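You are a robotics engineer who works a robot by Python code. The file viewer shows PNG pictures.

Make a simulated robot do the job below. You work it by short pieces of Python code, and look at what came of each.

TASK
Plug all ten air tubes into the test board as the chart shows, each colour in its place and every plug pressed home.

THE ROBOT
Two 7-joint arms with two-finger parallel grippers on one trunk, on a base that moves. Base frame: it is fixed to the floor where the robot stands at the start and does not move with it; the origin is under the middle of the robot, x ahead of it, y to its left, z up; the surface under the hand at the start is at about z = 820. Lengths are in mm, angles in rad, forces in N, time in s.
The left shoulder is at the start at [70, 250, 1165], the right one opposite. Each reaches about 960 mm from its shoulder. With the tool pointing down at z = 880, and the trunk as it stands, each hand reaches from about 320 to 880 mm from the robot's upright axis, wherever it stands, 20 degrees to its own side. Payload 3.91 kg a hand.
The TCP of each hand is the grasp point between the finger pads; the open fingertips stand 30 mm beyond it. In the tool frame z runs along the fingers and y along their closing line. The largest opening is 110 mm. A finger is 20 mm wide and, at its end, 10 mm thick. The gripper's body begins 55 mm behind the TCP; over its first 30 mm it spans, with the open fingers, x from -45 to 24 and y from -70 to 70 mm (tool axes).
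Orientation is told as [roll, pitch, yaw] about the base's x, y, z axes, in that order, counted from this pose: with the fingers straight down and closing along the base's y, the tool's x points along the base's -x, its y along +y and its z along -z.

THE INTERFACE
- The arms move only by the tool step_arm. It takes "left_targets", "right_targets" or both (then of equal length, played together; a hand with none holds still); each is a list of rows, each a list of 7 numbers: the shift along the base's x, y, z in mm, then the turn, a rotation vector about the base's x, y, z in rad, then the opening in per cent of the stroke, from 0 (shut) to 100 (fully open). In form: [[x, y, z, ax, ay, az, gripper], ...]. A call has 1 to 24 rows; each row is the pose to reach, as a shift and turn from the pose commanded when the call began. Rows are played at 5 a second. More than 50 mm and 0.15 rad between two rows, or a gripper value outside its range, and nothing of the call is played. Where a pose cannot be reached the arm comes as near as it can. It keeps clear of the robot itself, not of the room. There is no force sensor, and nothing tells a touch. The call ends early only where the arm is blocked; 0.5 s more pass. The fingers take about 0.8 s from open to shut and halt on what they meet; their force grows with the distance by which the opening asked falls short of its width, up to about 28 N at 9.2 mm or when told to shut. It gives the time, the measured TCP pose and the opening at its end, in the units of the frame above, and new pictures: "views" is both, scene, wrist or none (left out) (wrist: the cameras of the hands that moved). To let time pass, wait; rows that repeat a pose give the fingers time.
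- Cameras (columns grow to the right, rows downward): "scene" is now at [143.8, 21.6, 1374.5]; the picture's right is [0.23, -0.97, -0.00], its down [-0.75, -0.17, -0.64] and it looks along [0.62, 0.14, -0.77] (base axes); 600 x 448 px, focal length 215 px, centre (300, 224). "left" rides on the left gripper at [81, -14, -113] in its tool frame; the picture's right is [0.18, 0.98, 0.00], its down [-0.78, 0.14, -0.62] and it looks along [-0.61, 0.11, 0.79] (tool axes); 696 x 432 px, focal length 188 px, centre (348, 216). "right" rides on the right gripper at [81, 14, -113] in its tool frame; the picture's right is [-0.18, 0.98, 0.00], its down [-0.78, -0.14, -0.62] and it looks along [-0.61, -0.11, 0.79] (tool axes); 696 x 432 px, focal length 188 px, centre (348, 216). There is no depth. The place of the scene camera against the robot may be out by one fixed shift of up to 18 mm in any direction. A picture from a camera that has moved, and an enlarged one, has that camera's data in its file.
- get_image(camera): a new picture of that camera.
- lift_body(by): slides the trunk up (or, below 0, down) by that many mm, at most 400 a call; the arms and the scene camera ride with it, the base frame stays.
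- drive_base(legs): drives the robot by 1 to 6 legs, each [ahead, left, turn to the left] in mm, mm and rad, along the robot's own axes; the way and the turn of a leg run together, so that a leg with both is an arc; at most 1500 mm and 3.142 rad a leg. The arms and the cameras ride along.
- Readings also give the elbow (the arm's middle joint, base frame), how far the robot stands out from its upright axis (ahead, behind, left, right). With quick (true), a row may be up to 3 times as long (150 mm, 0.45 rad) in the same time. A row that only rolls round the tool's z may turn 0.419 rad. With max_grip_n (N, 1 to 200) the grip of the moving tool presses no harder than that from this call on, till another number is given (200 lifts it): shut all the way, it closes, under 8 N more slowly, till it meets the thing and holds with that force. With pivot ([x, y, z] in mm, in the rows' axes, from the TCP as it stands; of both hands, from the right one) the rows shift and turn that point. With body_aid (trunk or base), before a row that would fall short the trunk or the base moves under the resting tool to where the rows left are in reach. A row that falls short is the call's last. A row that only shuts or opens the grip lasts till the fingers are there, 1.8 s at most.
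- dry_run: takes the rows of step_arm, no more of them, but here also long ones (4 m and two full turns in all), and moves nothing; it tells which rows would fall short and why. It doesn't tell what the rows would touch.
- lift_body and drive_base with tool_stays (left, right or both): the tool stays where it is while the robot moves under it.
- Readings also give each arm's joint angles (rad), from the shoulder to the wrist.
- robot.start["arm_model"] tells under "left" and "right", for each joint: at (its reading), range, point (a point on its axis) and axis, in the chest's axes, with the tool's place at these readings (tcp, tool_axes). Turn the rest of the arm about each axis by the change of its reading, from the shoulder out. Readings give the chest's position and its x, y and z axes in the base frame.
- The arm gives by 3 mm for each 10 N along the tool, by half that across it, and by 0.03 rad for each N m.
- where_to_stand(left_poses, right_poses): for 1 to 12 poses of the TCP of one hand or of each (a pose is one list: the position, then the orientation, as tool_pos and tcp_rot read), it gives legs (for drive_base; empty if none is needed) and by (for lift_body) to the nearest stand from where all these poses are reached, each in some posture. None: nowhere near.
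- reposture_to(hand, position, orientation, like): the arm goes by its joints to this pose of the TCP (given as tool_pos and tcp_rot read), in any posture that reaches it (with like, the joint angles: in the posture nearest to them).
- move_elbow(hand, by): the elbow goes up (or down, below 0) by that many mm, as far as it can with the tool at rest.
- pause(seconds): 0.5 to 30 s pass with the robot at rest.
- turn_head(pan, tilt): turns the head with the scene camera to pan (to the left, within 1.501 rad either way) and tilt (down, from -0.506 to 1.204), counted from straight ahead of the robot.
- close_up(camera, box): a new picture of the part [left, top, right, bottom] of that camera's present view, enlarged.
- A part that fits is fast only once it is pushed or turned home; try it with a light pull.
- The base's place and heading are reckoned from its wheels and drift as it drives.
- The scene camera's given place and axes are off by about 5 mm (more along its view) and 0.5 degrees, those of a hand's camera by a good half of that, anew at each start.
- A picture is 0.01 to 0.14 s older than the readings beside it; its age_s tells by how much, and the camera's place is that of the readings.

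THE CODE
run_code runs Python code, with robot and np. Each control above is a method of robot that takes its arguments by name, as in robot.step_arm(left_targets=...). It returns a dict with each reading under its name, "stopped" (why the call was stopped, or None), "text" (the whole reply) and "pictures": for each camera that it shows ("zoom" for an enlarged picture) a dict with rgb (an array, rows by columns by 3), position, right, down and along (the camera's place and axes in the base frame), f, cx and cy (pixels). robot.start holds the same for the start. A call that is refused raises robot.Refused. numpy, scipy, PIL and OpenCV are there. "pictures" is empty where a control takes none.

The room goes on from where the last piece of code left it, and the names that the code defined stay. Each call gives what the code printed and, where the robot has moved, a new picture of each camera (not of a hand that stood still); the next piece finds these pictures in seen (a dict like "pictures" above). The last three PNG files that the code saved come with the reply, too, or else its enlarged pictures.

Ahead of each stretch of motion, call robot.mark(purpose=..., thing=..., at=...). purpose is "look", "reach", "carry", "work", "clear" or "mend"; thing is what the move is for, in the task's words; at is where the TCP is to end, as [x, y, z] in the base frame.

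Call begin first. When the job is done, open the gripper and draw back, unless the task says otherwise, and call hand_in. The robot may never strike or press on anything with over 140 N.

Request:
begin()

```text
The code runs in /workdir/runs/start0.
time_s: 0.0
left_tool_pos: [585.4, 368.3, 1159.2]
left_tcp_rot: [-0.001, 0.003, 0.002]
left_gripper_width: 109.8
left_joint angles: [1.648, 0.96, -1.187, 1.634, -1.494, 2.012, -2.442]
left_elbow: [314.2, 568.1, 1190.3]
right_tool_pos: [486.3, -123.0, 1134.2]
right_tcp_rot: [-0.003, 0.001, 0.001]
right_gripper_width: 110.1
right_joint angles: [1.665, 0.613, -1.236, 1.972, -1.34, 1.894, -1.731]
right_elbow: [405.6, -465.8, 1202.8]
trunk travel left (down, up): [-600.0, 340.0]
robot x, y, heading: [-2.5, -0.7, -0.004]
stands out: [644.0, 290.0, 649.0, 542.0]
chest position: [4.2, 1.0, 1164.8]
chest axes: [[1.0, 0.0, -0.0039], [0.0, 1.0, -0.0007], [0.0039, 0.0007, 1.0]]
head pan, tilt: [0.229, 0.874]
at 0 s; pictures: scene, right, left
```

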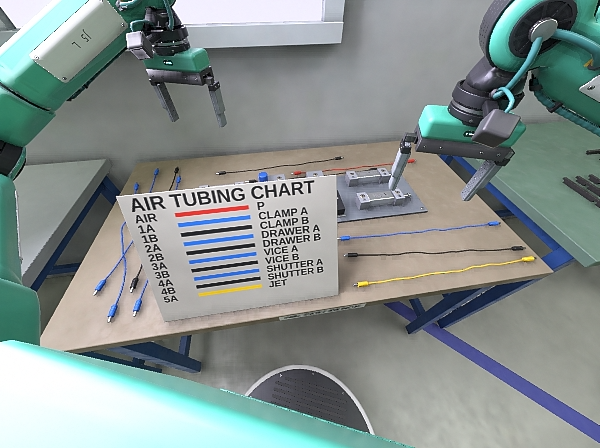

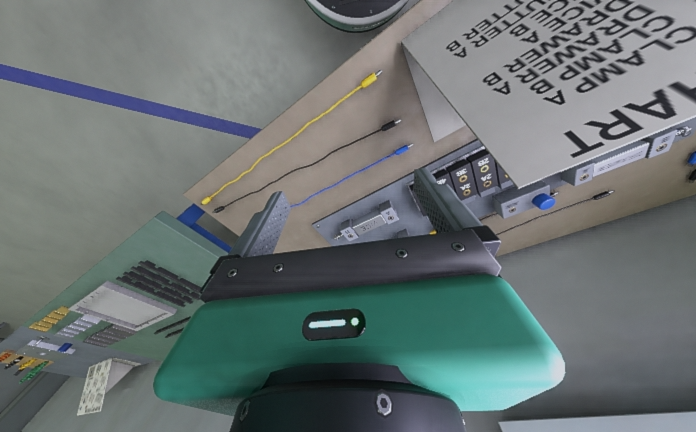

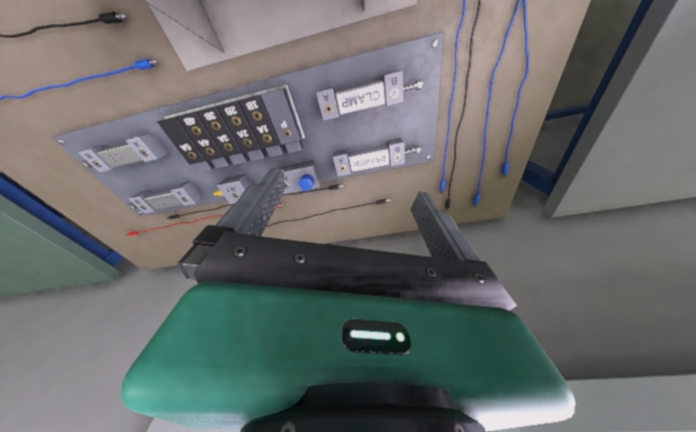

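```python
import numpy as np, json
from PIL import Image
print({k:(v if k not in('pictures','arm_model') else '...') for k,v in robot.start.items()})
print(robot.start['arm_model'])
for k,p in robot.start['pictures'].items():
    print(k,{a:b for a,b in p.items() if a!='rgb'})
r=robot.close_up(camera='scene',box=[100,160,360,335])
r=robot.close_up(camera='left',box=[40,20,300,260])
r=robot.close_up(camera='left',box=[260,0,560,240])
print(r['text'])
```

```text
{'stopped': None, 'text': 'time_s: 0.0\nleft_tool_pos: [585.4, 368.3, 1159.2]\nleft_tcp_rot: [-0.001, 0.003, 0.002]\nleft_gripper_width: 109.8\nleft_joint angles: [1.648, 0.96, -1.187, 1.634, -1.494, 2.012, -2.442]\nleft_elbow: [314.2, 568.1, 1190.3]\nright_tool_pos: [486.3, -123.0, 1134.2]\nright_tcp_rot: [-0.003, 0.001, 0.001]\nright_gripper_width: 110.1\nright_joint angles: [1.665, 0.613, -1.236, 1.972, -1.34, 1.894, -1.731]\nright_elbow: [405.6, -465.8, 1202.8]\ntrunk travel left (down, up): [-600.0, 340.0]\nrobot x, y, heading: [-2.5, -0.7, -0.004]\nstands out: [644.0, 290.0, 649.0, 542.0]\nchest position: [4.2, 1.0, 1164.8]\nchest axes: [[1.0, 0.0, -0.0039], [0.0, 1.0, -0.0007], [0.0039, 0.0007, 1.0]]\nhead pan, tilt: [0.229, 0.874]', 'time_s': 0.0, 'left_tool_pos': [585.4, 368.3, 1159.2], 'left_tcp_rot': [-0.001, 0.003, 0.002], 'left_gripper_width': 109.8, 'left_joint angles': [1.648, 0.96, -1.187, 1.634, -1.494, 2.012, -2.442], 'left_elbow': [314.2, 568.1, 1190.3], 'right_tool_pos': [486.3, -123.0, 1134.2], 'right_tcp_rot': [-0.003, 0.001, 0.001], 'right_gripper_width': 110.1, 'right_joint angles': [1.665, 0.613, -1.236, 1.972, -1.34, 1.894, -1.731], 'right_elbow': [405.6, -465.8, 1202.8], 'trunk travel left (down, up)': [-600.0, 340.0], 'robot x, y, heading': [-2.5, -0.7, -0.004], 'stands out': [644.0, 290.0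, 649.0, 542.0], 'chest position': [4.2, 1.0, 1164.8], 'chest axes': [[1.0, 0.0, -0.0039], [0.0, 1.0, -0.0007], [0.0039, 0.0007, 1.0]], 'head pan, tilt': [0.229, 0.874], 'pictures': '...', 'arm_model': '...'}
{'left': {'at': [1.64829, 0.95993, -1.18682, 1.6338, -1.49348, 2.01149, -2.44102], 'range': [[-1.15192, 2.96706], [-0.40143, 2.56563], [-2.56563, 2.56563], [0.03491, 2.51327], [-2.86234, 2.86234], [-2.00713, 2.00713], [-3.00197, 3.00197]], 'point': [[65.4, 173.5, 0.7], [65.4, 249.1, 0.8], [134.0, 347.4, 6.4], [308.6, 566.2, 28.4], [402.5, 512.9, 80.9], [575.9, 366.3, 189.3], [576.3, 366.3, 134.3]], 'axis': [[0.0, -1.0, -0.0007], [-0.0814, -0.0007, 0.9967], [-0.5716, -0.8192, -0.0473], [0.3813, -0.2142, -0.8993], [-0.6891, 0.5826, -0.4309], [0.6438, 0.7652, 0.0049], [-0.0069, -0.0007, 1.0]], 'slides': [False, False, False, False, False, False, False], 'tcp': [577.2, 366.4, -0.7], 'tool_axes': [[-1.0, -0.0011, -0.0069], [-0.0011, 1.0, 0.0007], [0.0069, 0.0007, -1.0]]}, 'right': {'at': [1.66592, 0.61331, -1.23604, 1.97275, -1.34024, 1.89421, -1.73137], 'range': [[-1.15192, 2.96706], [-0.40143, 2.56563], [-2.56563, 2.56563], [0.03491, 2.51327], [-2.86234, 2.86234], [-2.00713, 2.00713], [-3.00197, 3.00197]], 'point': [[65.4, -175.3, 0.5], [65.4, -250.9, 0.4], [163.1, -319.9, 10.1], [401.1, -465.6, 40.2], [437.8, -359.4, 82.5], [475.4, -124.0, 162.8], [475.8, -123.9, 107.8]], 'axis': [[0.0, -1.0, -0.0007], [0.0988, 0.0007, -0.9951], [0.8138, -0.5756, 0.0804], [-0.2815, -0.2693, 0.921], [0.1496, 0.9357, 0.3194], [-0.9871, 0.1601, -0.0068], [0.007, 0.0005, -1.0]], 'slides': [False, False, False, False, False, False, False], 'tcp': [476.7, -123.9, -27.2], 'tool_axes': [[-1.0, 0.0002, -0.007], [0.0002, 1.0, 0.0005], [0.007, 0.0005, -1.0]]}}
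scene {'position': array([ 143.8,   21.6, 1374.5]), 'right': array([ 2.269e-01, -9.739e-01, -2.000e-04]), 'down': array([-0.75  , -0.1746, -0.638 ]), 'along': array([ 0.6213,  0.1449, -0.7701]), 'f': 215.4, 'cx': 300.0, 'cy': 224.0, 'age_s': 0.095}
right {'position': array([ 405.2, -107.8, 1246.7]), 'right': array([ 0.1792,  0.9839, -0.001 ]), 'down': array([ 0.7771, -0.141 ,  0.6134]), 'along': array([ 0.6033, -0.1107, -0.7898]), 'f': 188.0, 'cx': 348.0, 'cy': 216.0, 'age_s': 0.104}
left {'position': array([ 507. ,  354.5, 1271.2]), 'right': array([-1.797e-01,  9.837e-01, -1.000e-04]), 'down': array([0.7759, 0.1418, 0.6147]), 'along': array([ 0.6047,  0.1104, -0.7887]), 'f': 188.0, 'cx': 348.0, 'cy': 216.0, 'age_s': 0.093}
1.80 times; it has an f, cx and cy of its own
at 0 s; pictures: 002_zoom.png, 003_zoom.png, 004_zoom.png
```

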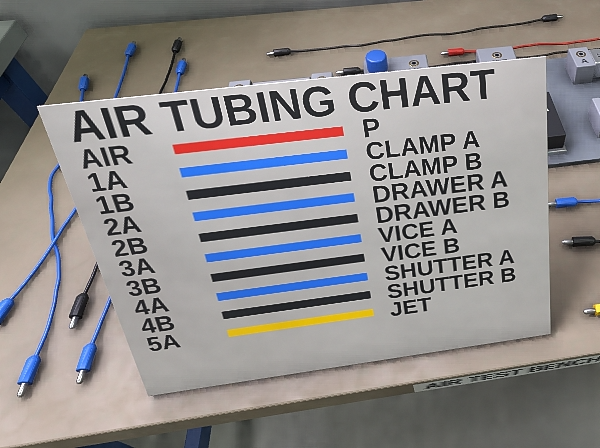

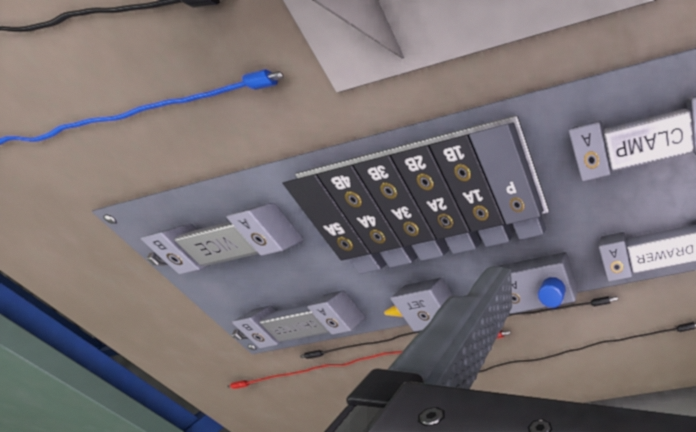

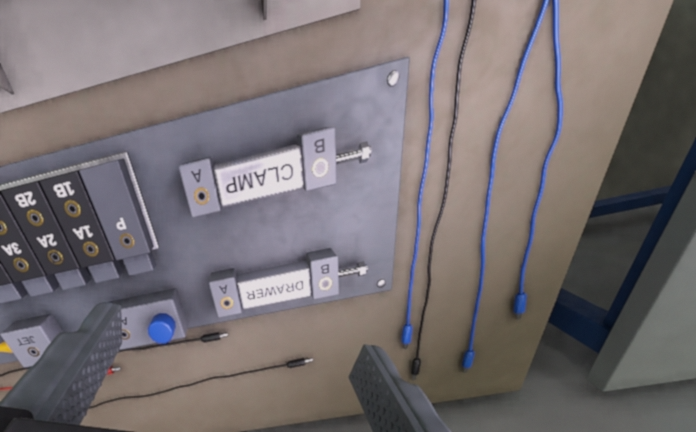

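```python
import cv2, os
def cam(p): return np.array(p['position'],float),np.array([p['right'],p['down'],p['along']],float),p['f'],p['cx'],p['cy']
def proj(p,X):
    c,R,f,cx,cy=cam(p); d=(np.asarray(X,float)-c)@R.T
    return np.stack([cx+f*d[...,0]/d[...,2],cy+f*d[...,1]/d[...,2]],-1)
def ray(p,uv):
    c,R,f,cx,cy=cam(p); d=np.array([(uv[0]-cx)/f,(uv[1]-cy)/f,1])@R
    return c,d/np.linalg.norm(d)
def onz(p,uv,z):
    c,d=ray(p,uv); return c+d*(z-c[2])/d[2]
def tri(obs):
    A=np.zeros((3,3));b=np.zeros(3)
    for p,uv in obs:
        c,d=ray(p,uv);M=np.eye(3)-np.outer(d,d);A+=M;b+=M@c
    X=np.linalg.solve(A,b)
    return X,[np.round(proj(p,X)-uv,1) for p,uv in obs]
def ortho(p,z,x0,x1,y0,y1,s=1.0,grid=50):
    # up=+x, left=+y ; s px/mm
    H=int((x1-x0)*s);W=int((y1-y0)*s)
    xs=x1-(np.arange(H)+.5)/s; ys=y1-(np.arange(W)+.5)/s
    X=np.stack(list(np.meshgrid(xs,ys,indexing='ij'))+[np.full((H,W),z)],-1)
    uv=proj(p,X).astype(np.float32)-0.5
    c,R,*_=cam(p); beh=((X-c)@R[2])<=0; uv[beh]=-100
    im=cv2.remap(np.ascontiguousarray(p['rgb']),uv[...,0],uv[...,1],cv2.INTER_CUBIC)
    if grid:
        ov=im.copy()
        for x in range(int(np.ceil(x0/grid)*grid),int(x1),grid):
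            r=int((x1-x)*s); cv2.line(ov,(0,r),(W,r),(0,255,0),1); cv2.putText(im,str(x),(2,r-2),0,0.4,(255,255,0),1);cv2.putText(ov,str(x),(2,r-2),0,0.4,(255,255,0),1)
        for y in range(int(np.ceil(y0/grid)*grid),int(y1),grid):
            r=int((y1-y)*s); cv2.line(ov,(r,0),(r,H),(0,255,0),1); cv2.putText(im,str(y),(r+2,12),0,0.4,(255,255,0),1);cv2.putText(ov,str(y),(r+2,12),0,0.4,(255,255,0),1)
        im=cv2.addWeighted(im,0.75,ov,0.25,0)
    return im
def save(im,n): Image.fromarray(im).save(n)
S0=robot.start['pictures']
for k in S0: save(ortho(S0[k],820,250,1000,-650,750,1.0),f'o_{k}.png')
print(os.getcwd())
```

```text
/workdir/runs/start0
at 0 s; pictures: o_scene.png, o_right.png, o_left.png
```

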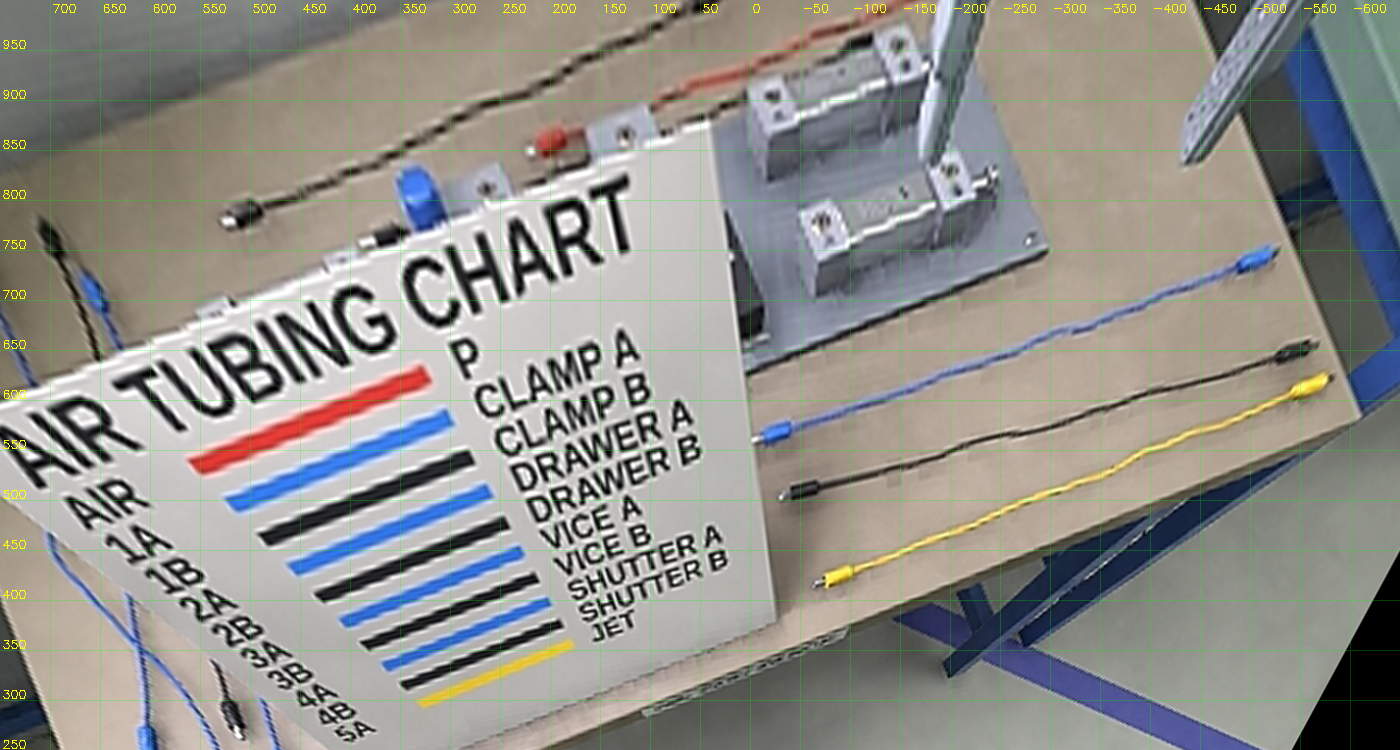

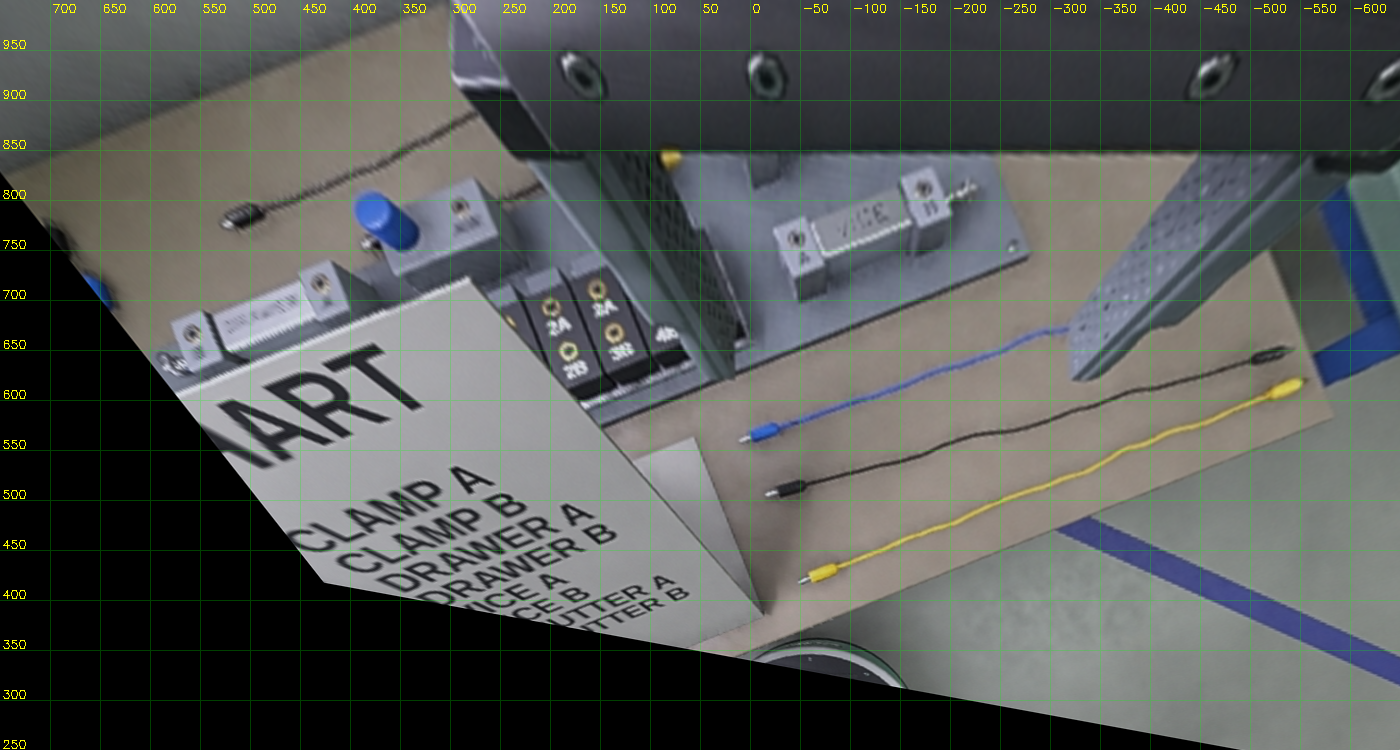

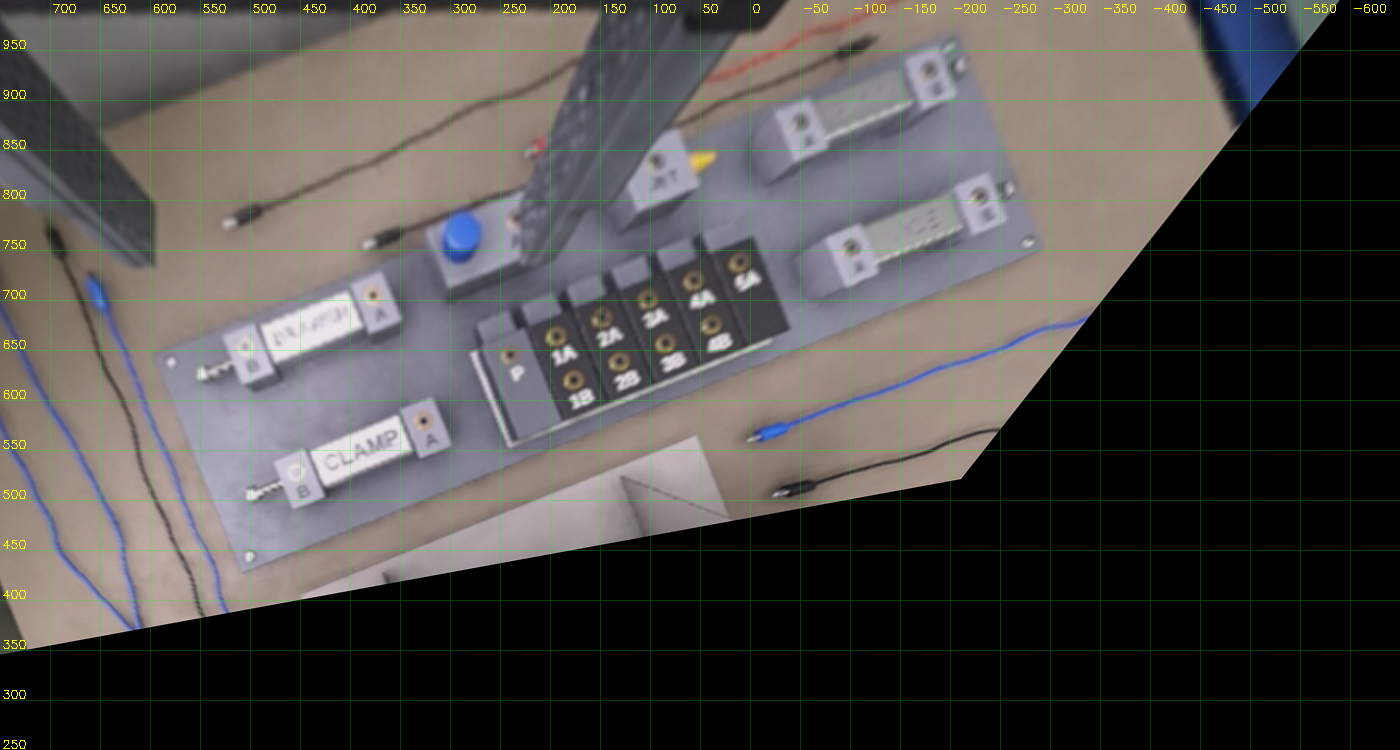

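```python
def zoom(c,u,v,k=6):
    W,H=(600,448) if c=='scene' else (696,432)
    w,h=W/k,H/k
    l=min(max(u-w/2,0),W-w);t=min(max(v-h/2,0),H-h)
    r=robot.close_up(camera=c,box=[l,t,l+w,t+h])
    return r['pictures']['zoom']
Z={}
Z['r1']=zoom('right',395,135)
Z['r2']=zoom('right',480,180)
Z['l1']=zoom('left',235,130,4.5)
print({a:b for a,b in Z['r1'].items() if a!='rgb'},Z['r1']['rgb'].shape)
```

```text
{'position': array([ 405.2, -107.8, 1246.7]), 'right': array([ 0.1792,  0.9839, -0.001 ]), 'down': array([ 0.7771, -0.141 ,  0.6134]), 'along': array([ 0.6033, -0.1107, -0.7898]), 'f': 1127.7, 'cx': 66.0, 'cy': 702.0, 'age_s': 0.104} (432, 696, 3)
at 0 s; pictures: 005_zoom.png, 006_zoom.png, 007_zoom.png
```

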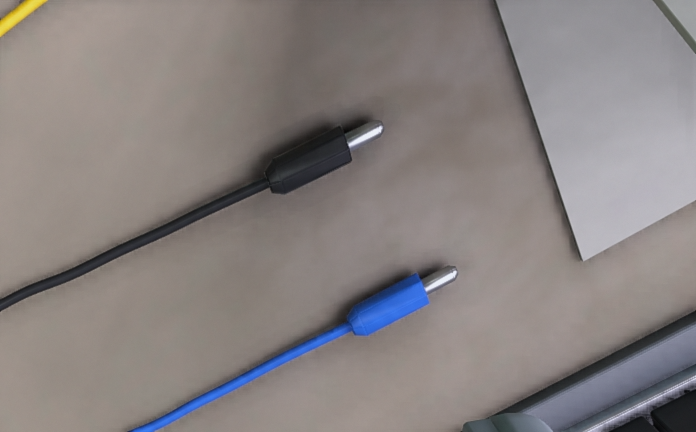

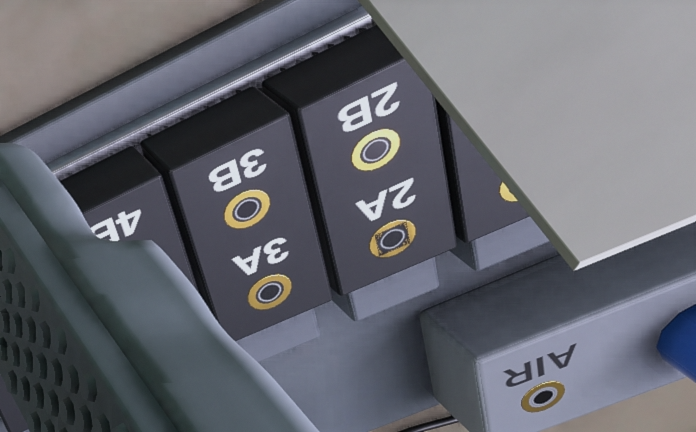

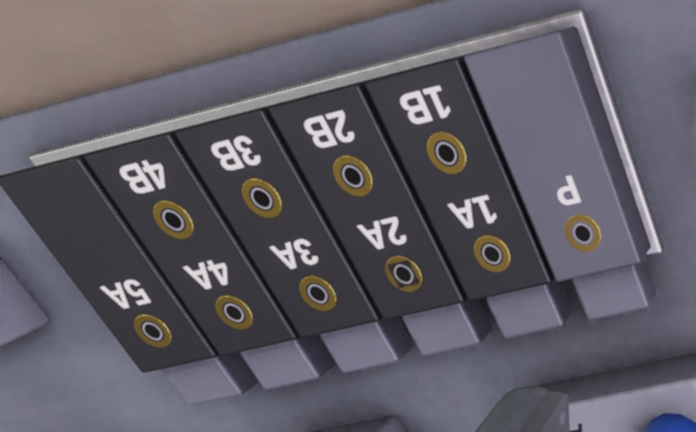

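```python
import time
def mosaic(c,box,k=4):
    W,H=(600,448) if c=='scene' else (696,432)
    w,h=W/k,H/k
    l0,t0,r0,b0=box
    nx=int(np.ceil((r0-l0)/w-1e-6));ny=int(np.ceil((b0-t0)/h-1e-6))
    l0=min(l0,W-nx*w);t0=min(t0,H-ny*h)
    out=np.zeros((ny*H,nx*W,3),np.uint8);first=None
    for j in range(ny):
        for i in range(nx):
            p=robot.close_up(camera=c,box=[l0+i*w,t0+j*h,l0+(i+1)*w,t0+(j+1)*h])['pictures']['zoom']
            if first is None:first=dict(p)
            assert p['rgb'].shape[:2]==(H,W),p['rgb'].shape
            out[j*H:(j+1)*H,i*W:(i+1)*W]=p['rgb']
    first['rgb']=out
    return first
t=time.time()
ML=mosaic('left',[0,0,696,324],4);print(time.time()-t)
MR=mosaic('right',[174,0,696,324],4)
MS=mosaic('scene',[0,112,600,336],4)
print(time.time()-t)
print(ML['f'],ML['cx'],ML['cy'],MR['cx'],MR['cy'],MS['f'],MS['cx'],MS['cy'])
save(ML['rgb'],'ML.png');save(MR['rgb'],'MR.png');save(MS['rgb'],'MS.png')
```

```text
8.240932941436768
19.421635627746582
751.8 1392.0 864.0 696.0 864.0 861.8 1200.0 448.0
at 0 s; pictures: none, as the robot has not moved
```

View /workdir/runs/start0/ML.png

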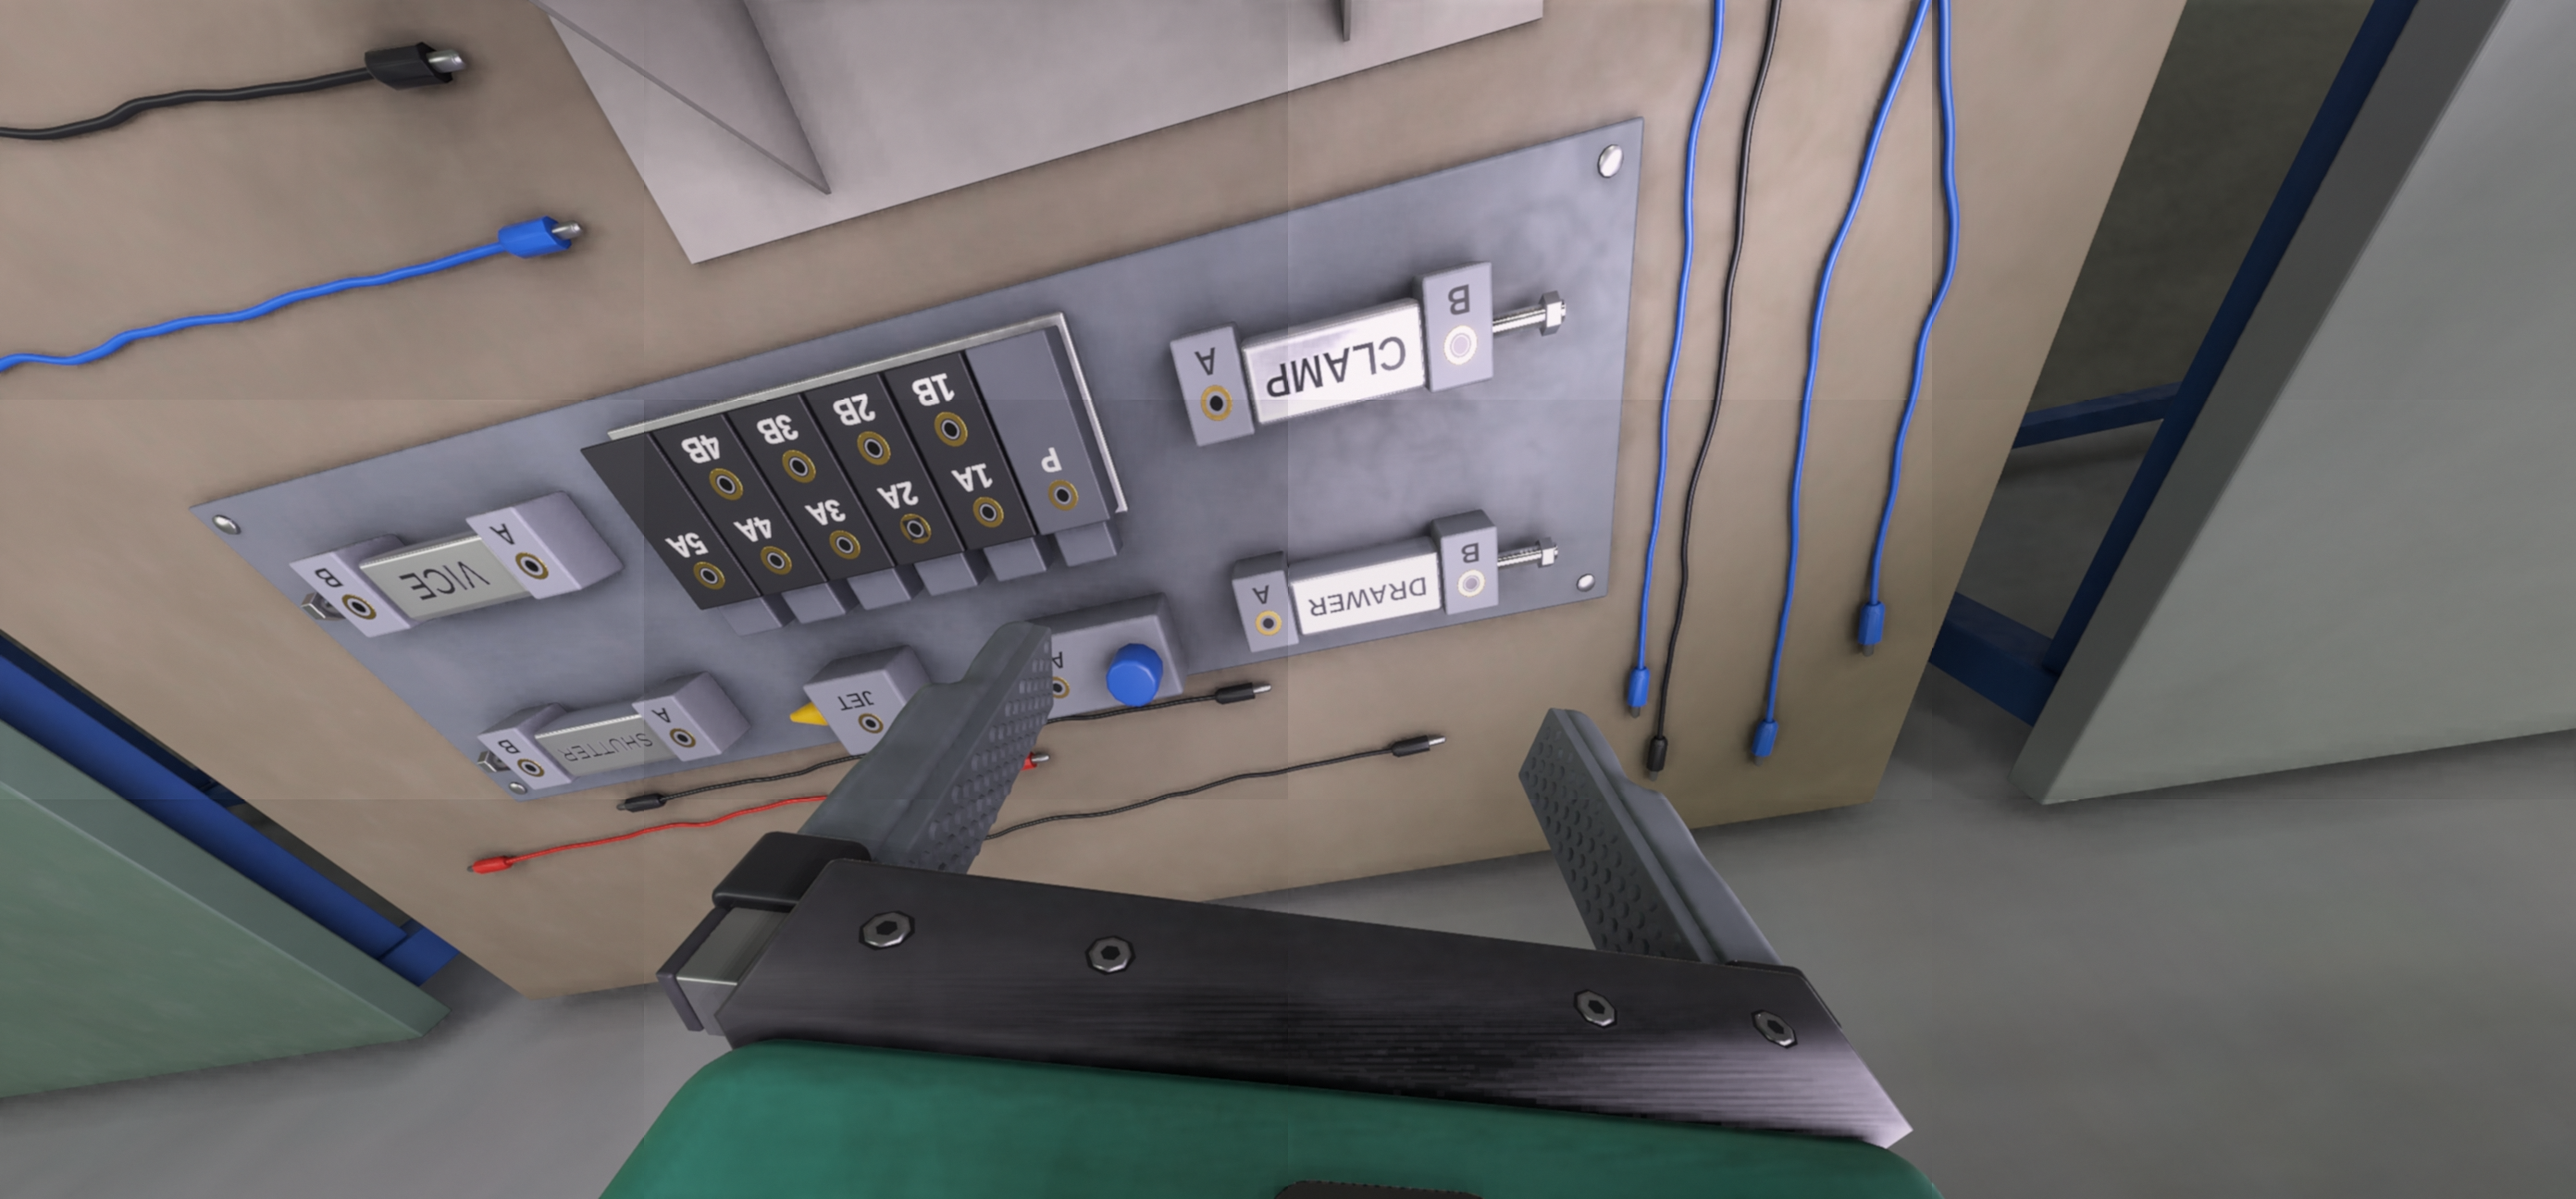

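View /workdir/runs/start0/MS.png

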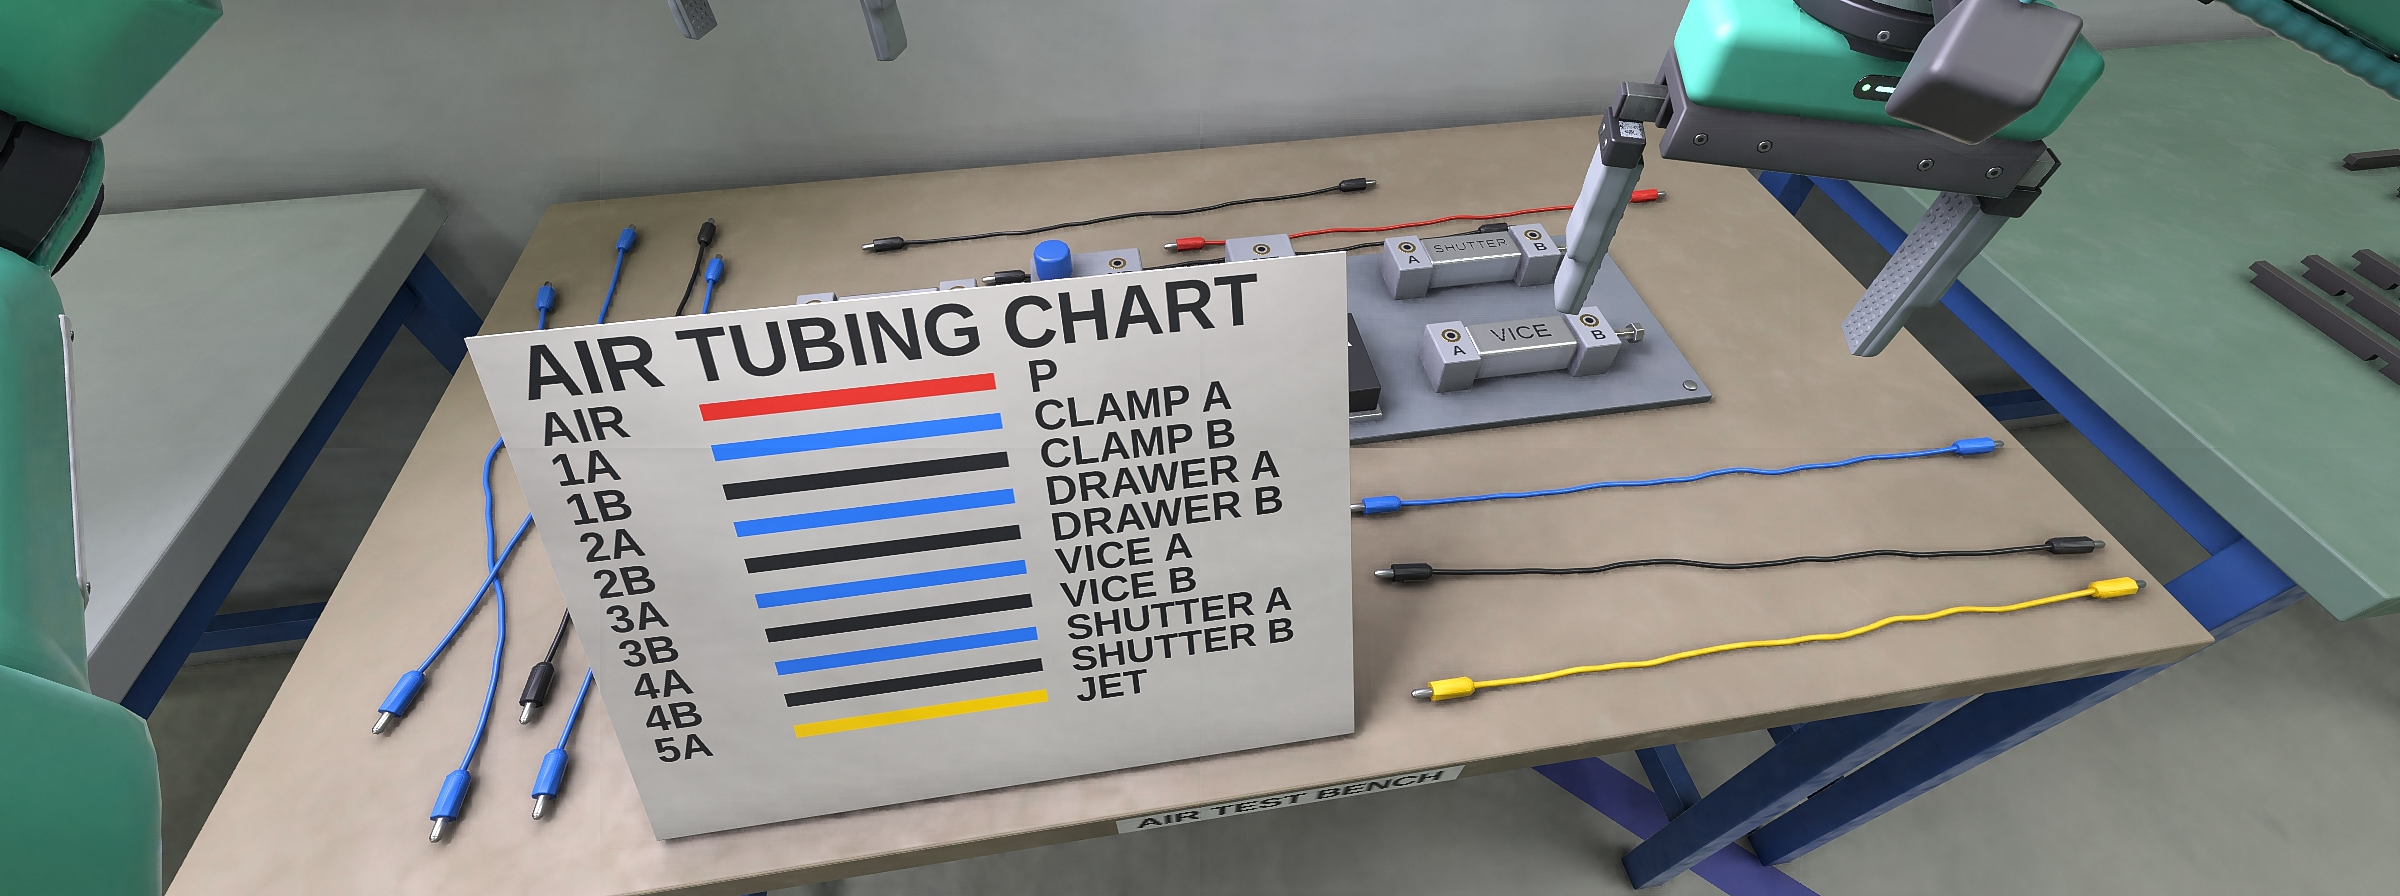

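View /workdir/runs/start0/MR.png

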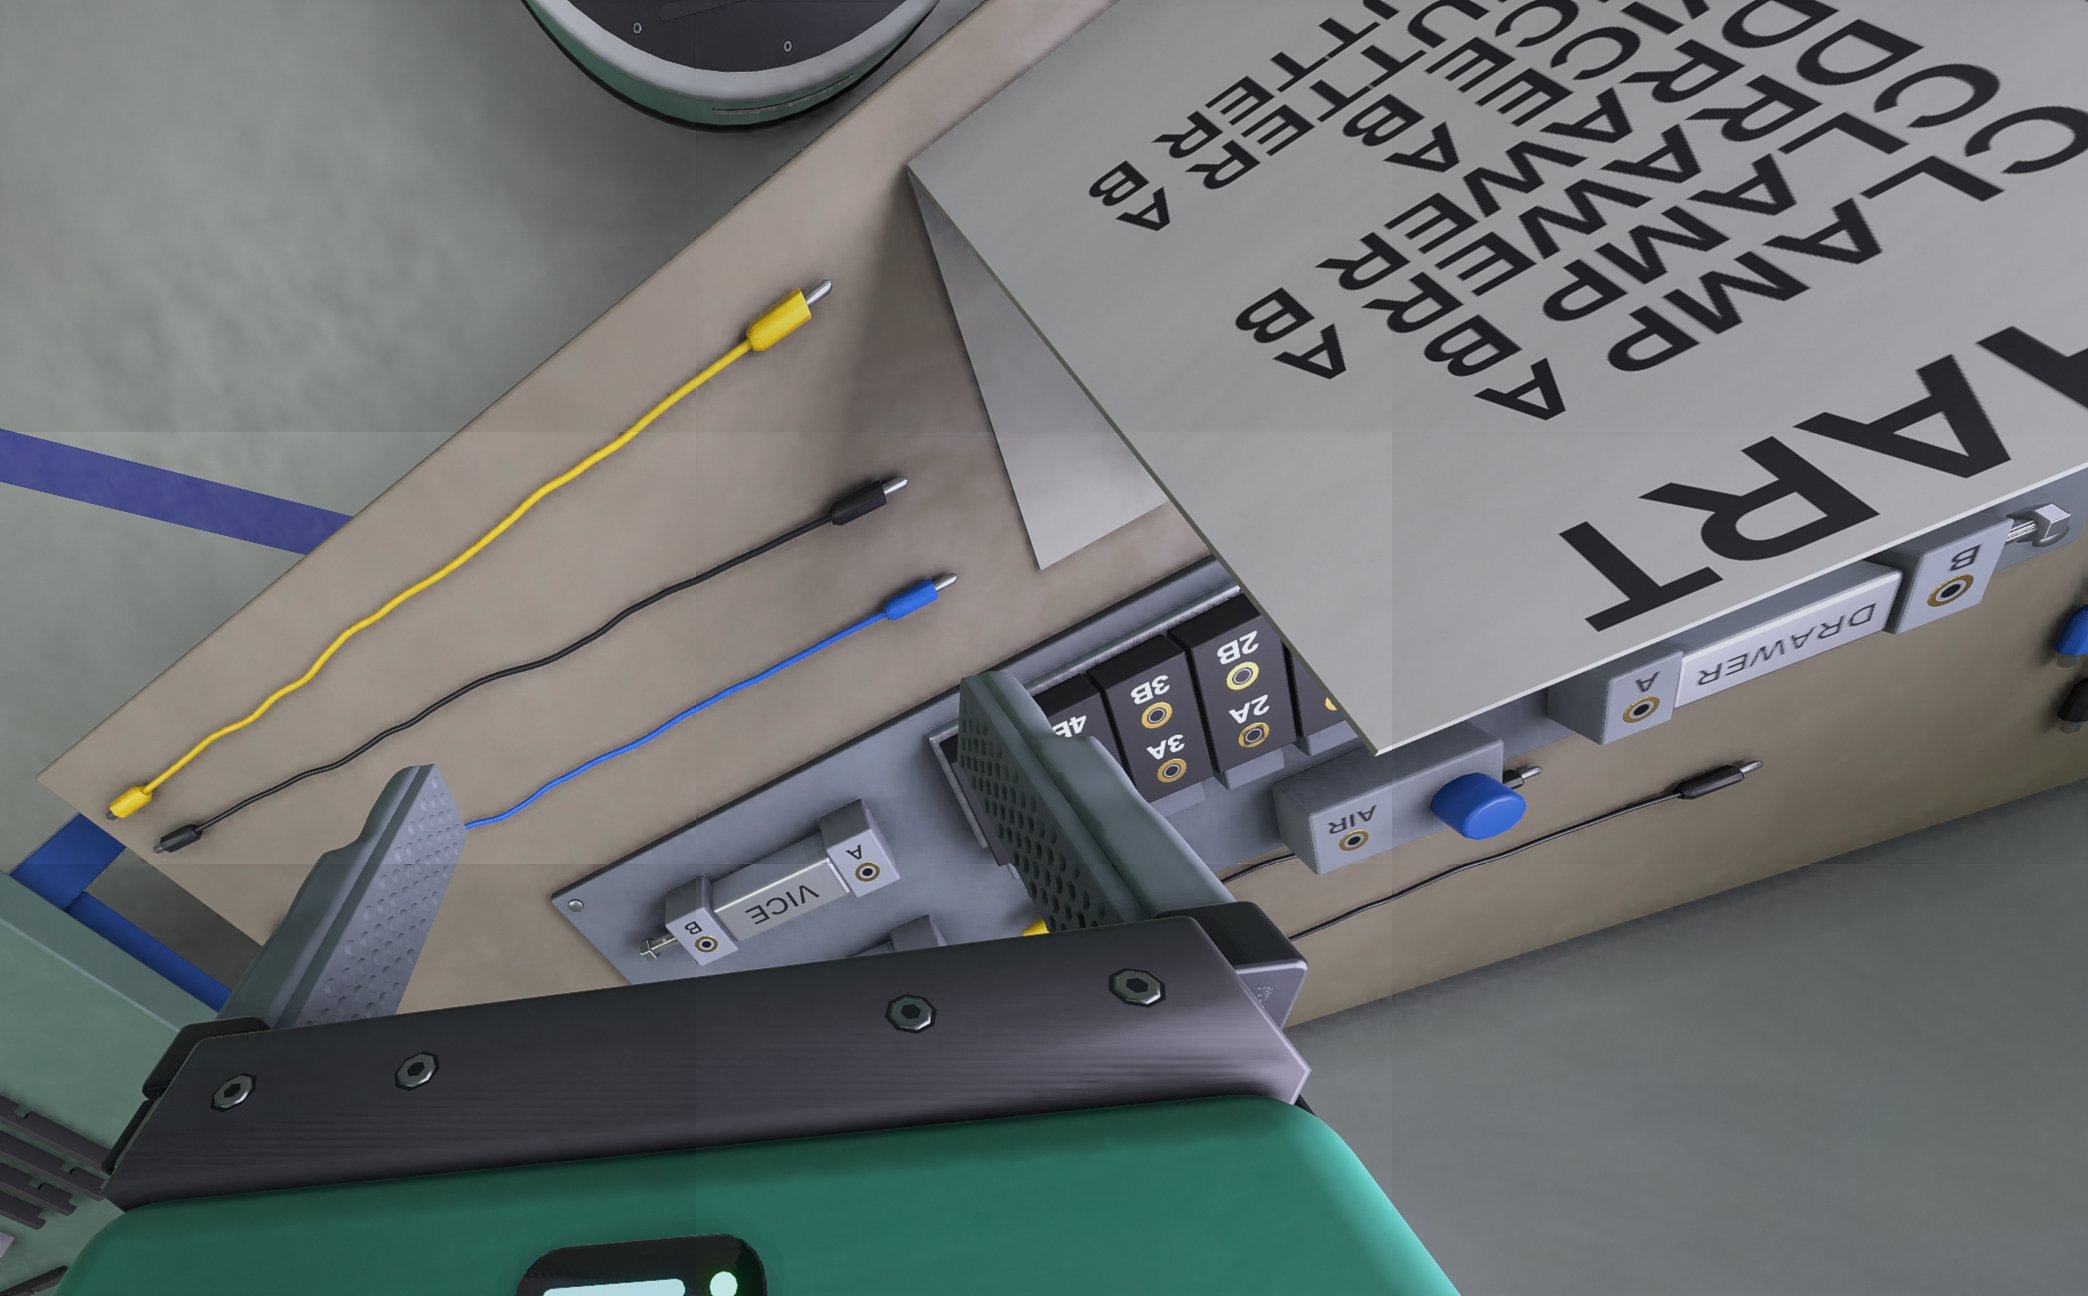

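```python
k=2784/2576
Lp={'1A':(987,512),'2A':(915,528),'3A':(844,544),'4A':(775,560),'5A':(709,575),'P':(1062,495),'1B':(950,429),'2B':(873,448),'3B':(798,466),'4B':(725,483),
'CA':(1216,402),'CB':(1460,345),'DA':(1268,623),'DB':(1471,583),'VA':(532,566),'VB':(358,607),'SA':(682,738),'SB':(530,767),'JET':(870,723),'AIR':(1058,688),
'chartRB':(693,263),'chartLB':(1542,17),'bFR':(190,508),'bFL':(1642,118),'bBL':(1607,595),'scrFR':(226,524),'tipBlueR':(581,229),'tipBlackR':(465,61),'tipK2':(1446,740),'tipK1':(1271,688),'tipRedL':(1049,758),'tabBL':(1873,800),'tabBR':(527,998),'knob':(1133,680)}
Lp={a:np.array(b)*k for a,b in Lp.items()}
Rp={'2A':(1253,735),'3A':(1171,770),'2B':(1242,676),'3B':(1156,715),'AIR':(1353,840),'DA':(1640,709),'DB':(1950,590),'VA':(867,872),'VB':(706,944),'chartRB':(1041,569),'chartRF':(909,166),'chartRT':(1378,755),'bFR':(551,895),'scrFR':(575,906),'tipBlueR':(956,577),'tipBlackR':(907,482),'tipYel':(831,284),'tipK2':(1761,764),'tipK1':(1541,770),'tabFR':(36,776),'knob':(1488,810)}
Sp={'VA':(1451,335),'VB':(1589,320),'SA':(1407,247),'SB':(1533,234),'JET':(1262,249),'AIR':(1117,263),'chartRF':(1354,732),'chartRT':(1346,252),'chartLT':(466,337),'chartLF':(661,838),'bFR':(1711,396),'scrFR':(1690,385),'tipBlackR':(1374,574),'tipYel':(1411,694),'tipK2':(862,248),'tipK1':(982,280),'tipRedL':(1164,247),'tabFR':(2215,638),'tabBL':(547,204),'knob':(1052,250)}
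psi=0.382
def Rz(a): return np.array([[np.cos(a),-np.sin(a),0],[np.sin(a),np.cos(a),0],[0,0,1]])
def toT(X): return np.asarray(X)@Rz(psi)
def toB(X): return np.asarray(X)@Rz(psi).T
np.set_printoptions(precision=1,suppress=True,linewidth=200)
P3={}
for n in sorted(set(Lp)|set(Rp)|set(Sp)):
    obs=[(M,np.array(D[n],float)) for M,D in((ML,Lp),(MR,Rp),(MS,Sp)) if n in D]
    if len(obs)>=2:
        X,res=tri(obs);P3[n]=X
        s=''
        if len(obs)==3: s=toT(tri(obs[:2])[0])
        print(n,len(obs),'T',toT(X),res,s)
```

```text
2A 2 T [678.7 -92.3 863.1] [array([ 0.4, -1.5]), array([-0.2,  1.3])] 
2B 2 T [636.3 -92.3 863.7] [array([ 0.3, -1.6]), array([-0.3,  1.4])] 
3A 2 T [ 678.4 -136.7  863.3] [array([ 0.6, -2.1]), array([-0.2,  1.9])] 
3B 2 T [ 636.  -136.6  863.7] [array([ 0.5, -2.1]), array([-0.3,  1.8])] 
AIR 3 T [789.6 -53.  866.5] [array([-1.6, -1.4]), array([-2.3,  3. ]), array([-2.5,  0.8])] [789.7 -51.6 866.2]
DA 2 T [775.2  92.2 863.2] [array([ 0.3, -0.7]), array([-0.1,  0.7])] 
DB 2 T [775.3 216.4 863.2] [array([-0.2,  0.4]), array([ 0.6, -0.6])] 
JET 2 T [ 793.  -192.9  862.9] [array([-1.5,  1.8]), array([-0.9,  1.3])] 
SA 2 T [ 779.4 -332.4  859.3] [array([-1.5,  1.7]), array([-0.8,  1.3])] 
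SB 2 T [ 779.5 -459.4  859.3] [array([-2.3,  2.3]), array([-1.1,  1.8])] 
VA 3 T [ 651.9 -324.5  864.7] [array([-4.6, -3.4]), array([-7.2,  4.1]), array([-7.5,  0. ])] [ 652.4 -320.   866. ]
VB 3 T [ 651.8 -448.9  864.6] [array([-3.5, -3.9]), array([-8. ,  5.1]), array([-9. ,  0.3])] [ 651.9 -442.6  866.6]
bFR 3 T [ 583.7 -543.4  823.4] [array([-2.1, -6.7]), array([-9.5,  8. ]), array([-11.2,   0.7])] [ 584.  -534.3  826.9]
chartRB 2 T [ 543.2 -158.4  821.4] [array([ 0.1, -2.2]), array([-0.3,  1.7])] 
chartRF 2 T [ 345.2 -161.5  825. ] [array([-15.1,  -8.7]), array([-8.1, -8.2])] 
chartRT 2 T [ 491.9 -164.5 1093.9] [array([-2.4, -2.8]), array([-0.3, -1.5])] 
knob 3 T [784.    4.2 888.7] [array([-2.5, -0.3]), array([1.1, 6.3]), array([-2.2,  4.1])] [784.3   5.6 885.6]
scrFR 3 T [ 597.  -530.4  826.5] [array([-2.9, -3.1]), array([-9.1,  4.2]), array([-10.3,  -0.1])] [ 597.4 -521.8  830.2]
tabBL 2 T [1045.4  545.2  819.4] [array([4.7, 0.2]), array([3.2, 0.7])] 
tabFR 2 T [ 318.5 -787.   807.3] [array([-16.5,   6.4]), array([-20. ,   2.2])] 
tipBlackR 3 T [ 459.2 -208.2  821.6] [array([-4.2, -5.1]), array([-11.3,  -0.6]), array([-7.5, -4.8])] [ 461.7 -204.2  825.9]
tipBlueR 2 T [ 520.9 -200.1  825.8] [array([ 0.1, -3. ]), array([-0.3,  2.3])] 
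tipK1 3 T [841.3  78.4 822.6] [array([-0.2, -1. ]), array([-1.6,  0.6]), array([-0.9, -0.5])] [841.2  78.8 823.2]
tipK2 3 T [913.4 200.6 821.1] [array([ 0.3, -0.5]), array([-0.4, -0. ]), array([ 0. , -0.3])] [913.3 200.5 821.5]
tipRedL 2 T [ 870.8 -107.9  817.7] [array([-0.4,  0.5]), array([-0.2,  0.4])] 
tipYel 2 T [ 363.2 -205.6  827.3] [array([-13.4,  -7. ]), array([-7.7, -7.1])]
at 0 s; pictures: none, as the robot has not moved
```

```python
SK={}
for n in ['P','1A','2A','3A','4A','5A','1B','2B','3B','4B','CA','CB','DA','DB','AIR','JET','SA','SB','VA','VB']:
    SK[n]=toT(onz(ML,Lp[n],863.5)); print(n,SK[n])
for n in ['chartLB','chartRB','bFL','bBL','tabBL','tabBR']: print(n,toT(onz(ML,Lp[n],821)))
print('chartLT',toT(onz(MS,Sp['chartLT'],1094)),toT(onz(MS,Sp['chartRT'],1094)),toT(onz(MS,Sp['chartLF'],821)),toT(onz(MS,Sp['chartRF'],821)))
pl={'yelL':((1411,694),(1477,686)),'yelR':((2146,584),(2090,591)),'blkL':((1374,574),(1434,572)),'blkR':((2106,544),(2048,547)),'bluL':((1350,508),(1402,504)),'bluR':((2004,444),(1955,449)),
'redL':((1164,247),(1205,243)),'redR':((1666,194),(1630,198)),'k2L':((862,248),(905,243)),'k2R':((1377,182),(1340,186)),'k1L':((982,280),(1025,275)),
'b1n':((376,733),(417,671)),'b1f':((632,224),(622,252)),'b2n':((434,840),(463,770)),'b2f':((549,281),(544,307)),'k3n':((524,722),(543,662)),'k3f':((712,218),(703,247)),'b3n':((536,820),(558,750)),'b3f':((719,254),(712,283))}
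for n,(a,b) in pl.items():
    A=toT(onz(MS,a,826));B=toT(onz(MS,b,826));print(n,A,B,np.linalg.norm(A-B).round(1),np.degrees(np.arctan2(*(A-B)[[1,0]])).round(0))
for n,(a,b) in {'k1R':((617,806),(665,799)),'redR':((467,868),(512,860)),'k1L':((1271,688),(1215,695)),'b3f':((1635,717),(1640,668)),'k3f':((1653,778),(1660,735)),'b1f':((1757,763),(1768,719)),'b2f':((1866,655),(1874,600))}.items():
    A=toT(onz(ML,np.array(a)*k,826));B=toT(onz(ML,np.array(b)*k,826));print('L',n,A,B,np.linalg.norm(A-B).round(1),np.degrees(np.arctan2(*(A-B)[[1,0]])).round(0))
p=Z['r1']
for uv in [(383,126),(347,140),(277,173),(268,181),(341,126),(352,160),(457,270),(423,285),(358,320),(350,326)]: print(uv,toT(onz(p,uv,826)))
Z['l2']=zoom('left',125,35);Z['l3']=zoom('left',280,200);Z['r3']=zoom('right',425,190)
```

```text
P [679.3  -3.6 863.5]
1A [679.4 -48.4 863.5]
2A [679.3 -92.7 863.5]
3A [ 679.3 -137.6  863.5]
4A [ 679.6 -182.6  863.5]
5A [ 679.6 -226.7  863.5]
1B [636.8 -48.2 863.5]
2B [636.9 -92.9 863.5]
3B [ 636.8 -137.6  863.5]
4B [ 636.5 -182.3  863.5]
CA [652.7  91.9 863.5]
CB [652.9 216.1 863.5]
DA [775.5  92.  863.5]
DB [775.  216.4 863.5]
AIR [792.1 -53.8 863.5]
JET [ 791.7 -190.7  863.5]
SA [ 776.6 -325.6  863.5]
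SB [ 776.4 -450.3  863.5]
VA [ 654.1 -325.1  863.5]
VB [ 654.1 -450.9  863.5]
chartLB [543.6 265.3 821. ]
chartRB [ 543.9 -159.4  821. ]
bFL [585.4 311.5 821. ]
bBL [819.4 313.  821. ]
tabBL [1042.9  540.2  821. ]
tabBR [1046.2 -770.4  821. ]
chartLT [ 491.6  263.9 1094. ] [ 490.5 -164.3 1094. ] [340.9 266.6 821. ] [ 340.5 -166.2  821. ]
yelL [ 358.  -209.6  826. ] [ 356.7 -255.2  826. ] 45.6 88.0
yelR [ 357.5 -766.2  826. ] [ 358.6 -721.1  826. ] 45.1 -91.0
blkL [ 451.8 -211.1  826. ] [ 446.7 -255.4  826. ] 44.6 83.0
blkR [ 392.8 -765.7  826. ] [ 397.  -720.2  826. ] 45.6 -95.0
bluL [ 512.5 -209.3  826. ] [ 510.  -250.6  826. ] 41.4 87.0
bluR [ 493.  -762.5  826. ] [ 494.4 -718.5  826. ] 44.0 -92.0
redL [ 860.5 -107.1  826. ] [ 860.6 -149.6  826. ] 42.5 90.0
redR [ 869.2 -661.2  826. ] [ 868.2 -618.9  826. ] 42.4 -89.0
k2L [906.  198.5 826. ] [907.8 155.6 826. ] 43.0 92.0
k2R [ 939.6 -355.5  826. ] [ 938.4 -312.9  826. ] 42.6 -88.0
k1L [835.9  76.8 826. ] [837.2  34.7 826. ] 42.1 92.0
b1n [434.9 462.2 826. ] [477.1 454.  826. ] 43.1 169.0
b1f [984.8 441.9 826. ] [936.7 439.5 826. ] 48.2 3.0
b2n [358.8 398.3 826. ] [400.7 397.2 826. ] 42.0 179.0
b2f [899.5 498.2 826. ] [859.4 490.5 826. ] 40.9 11.0
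k3n [428.  369.8 826. ] [471.1 371.4 826. ] 43.1 -178.0
k3f [982.9 360.7 826. ] [932.6 359.7 826. ] 50.3 1.0
b3n [361.6 341.6 826. ] [405.1 342.  826. ] 43.5 -180.0
b3f [918.2 341.2 826. ] [871.8 338.9 826. ] 46.4 3.0
L k1R [ 839.6 -468.3  826. ] [ 841.1 -424.5  826. ] 43.8 -92.0
L redR [ 873.2 -651.9  826. ] [ 873.  -604.8  826. ] 47.1 -90.0
L k1L [840.2  78.9 826. ] [837.7  37.8 826. ] 41.2 86.0
L b3f [918.  338.6 826. ] [876.8 338.  826. ] 41.2 1.0
L k3f [979.3 358.2 826. ] [938.3 358.7 826. ] 41.0 -1.0
L b1f [980.4 436.  826. ] [939.6 435.8 826. ] 40.8 0.0
L b2f [897.9 491.6 826. ] [855.9 484.8 826. ] 42.5 9.0
(383, 126) [ 460.5 -203.4  826. ]
(347, 140) [ 458.  -215.4  826. ]
(277, 173) [ 454.7 -240.2  826. ]
(268, 181) [ 455.4 -243.9  826. ]
(341, 126) [ 452.9 -215.4  826. ]
(352, 160) [ 464.7 -216.5  826. ]
(457, 270) [ 519.4 -199.   826. ]
(423, 285) [ 517.9 -211.5  826. ]
(358, 320) [ 517.1 -236.8  826. ]
(350, 326) [ 517.7 -240.2  826. ]
at 0 s; pictures: 037_zoom.png, 038_zoom.png, 039_zoom.png
```

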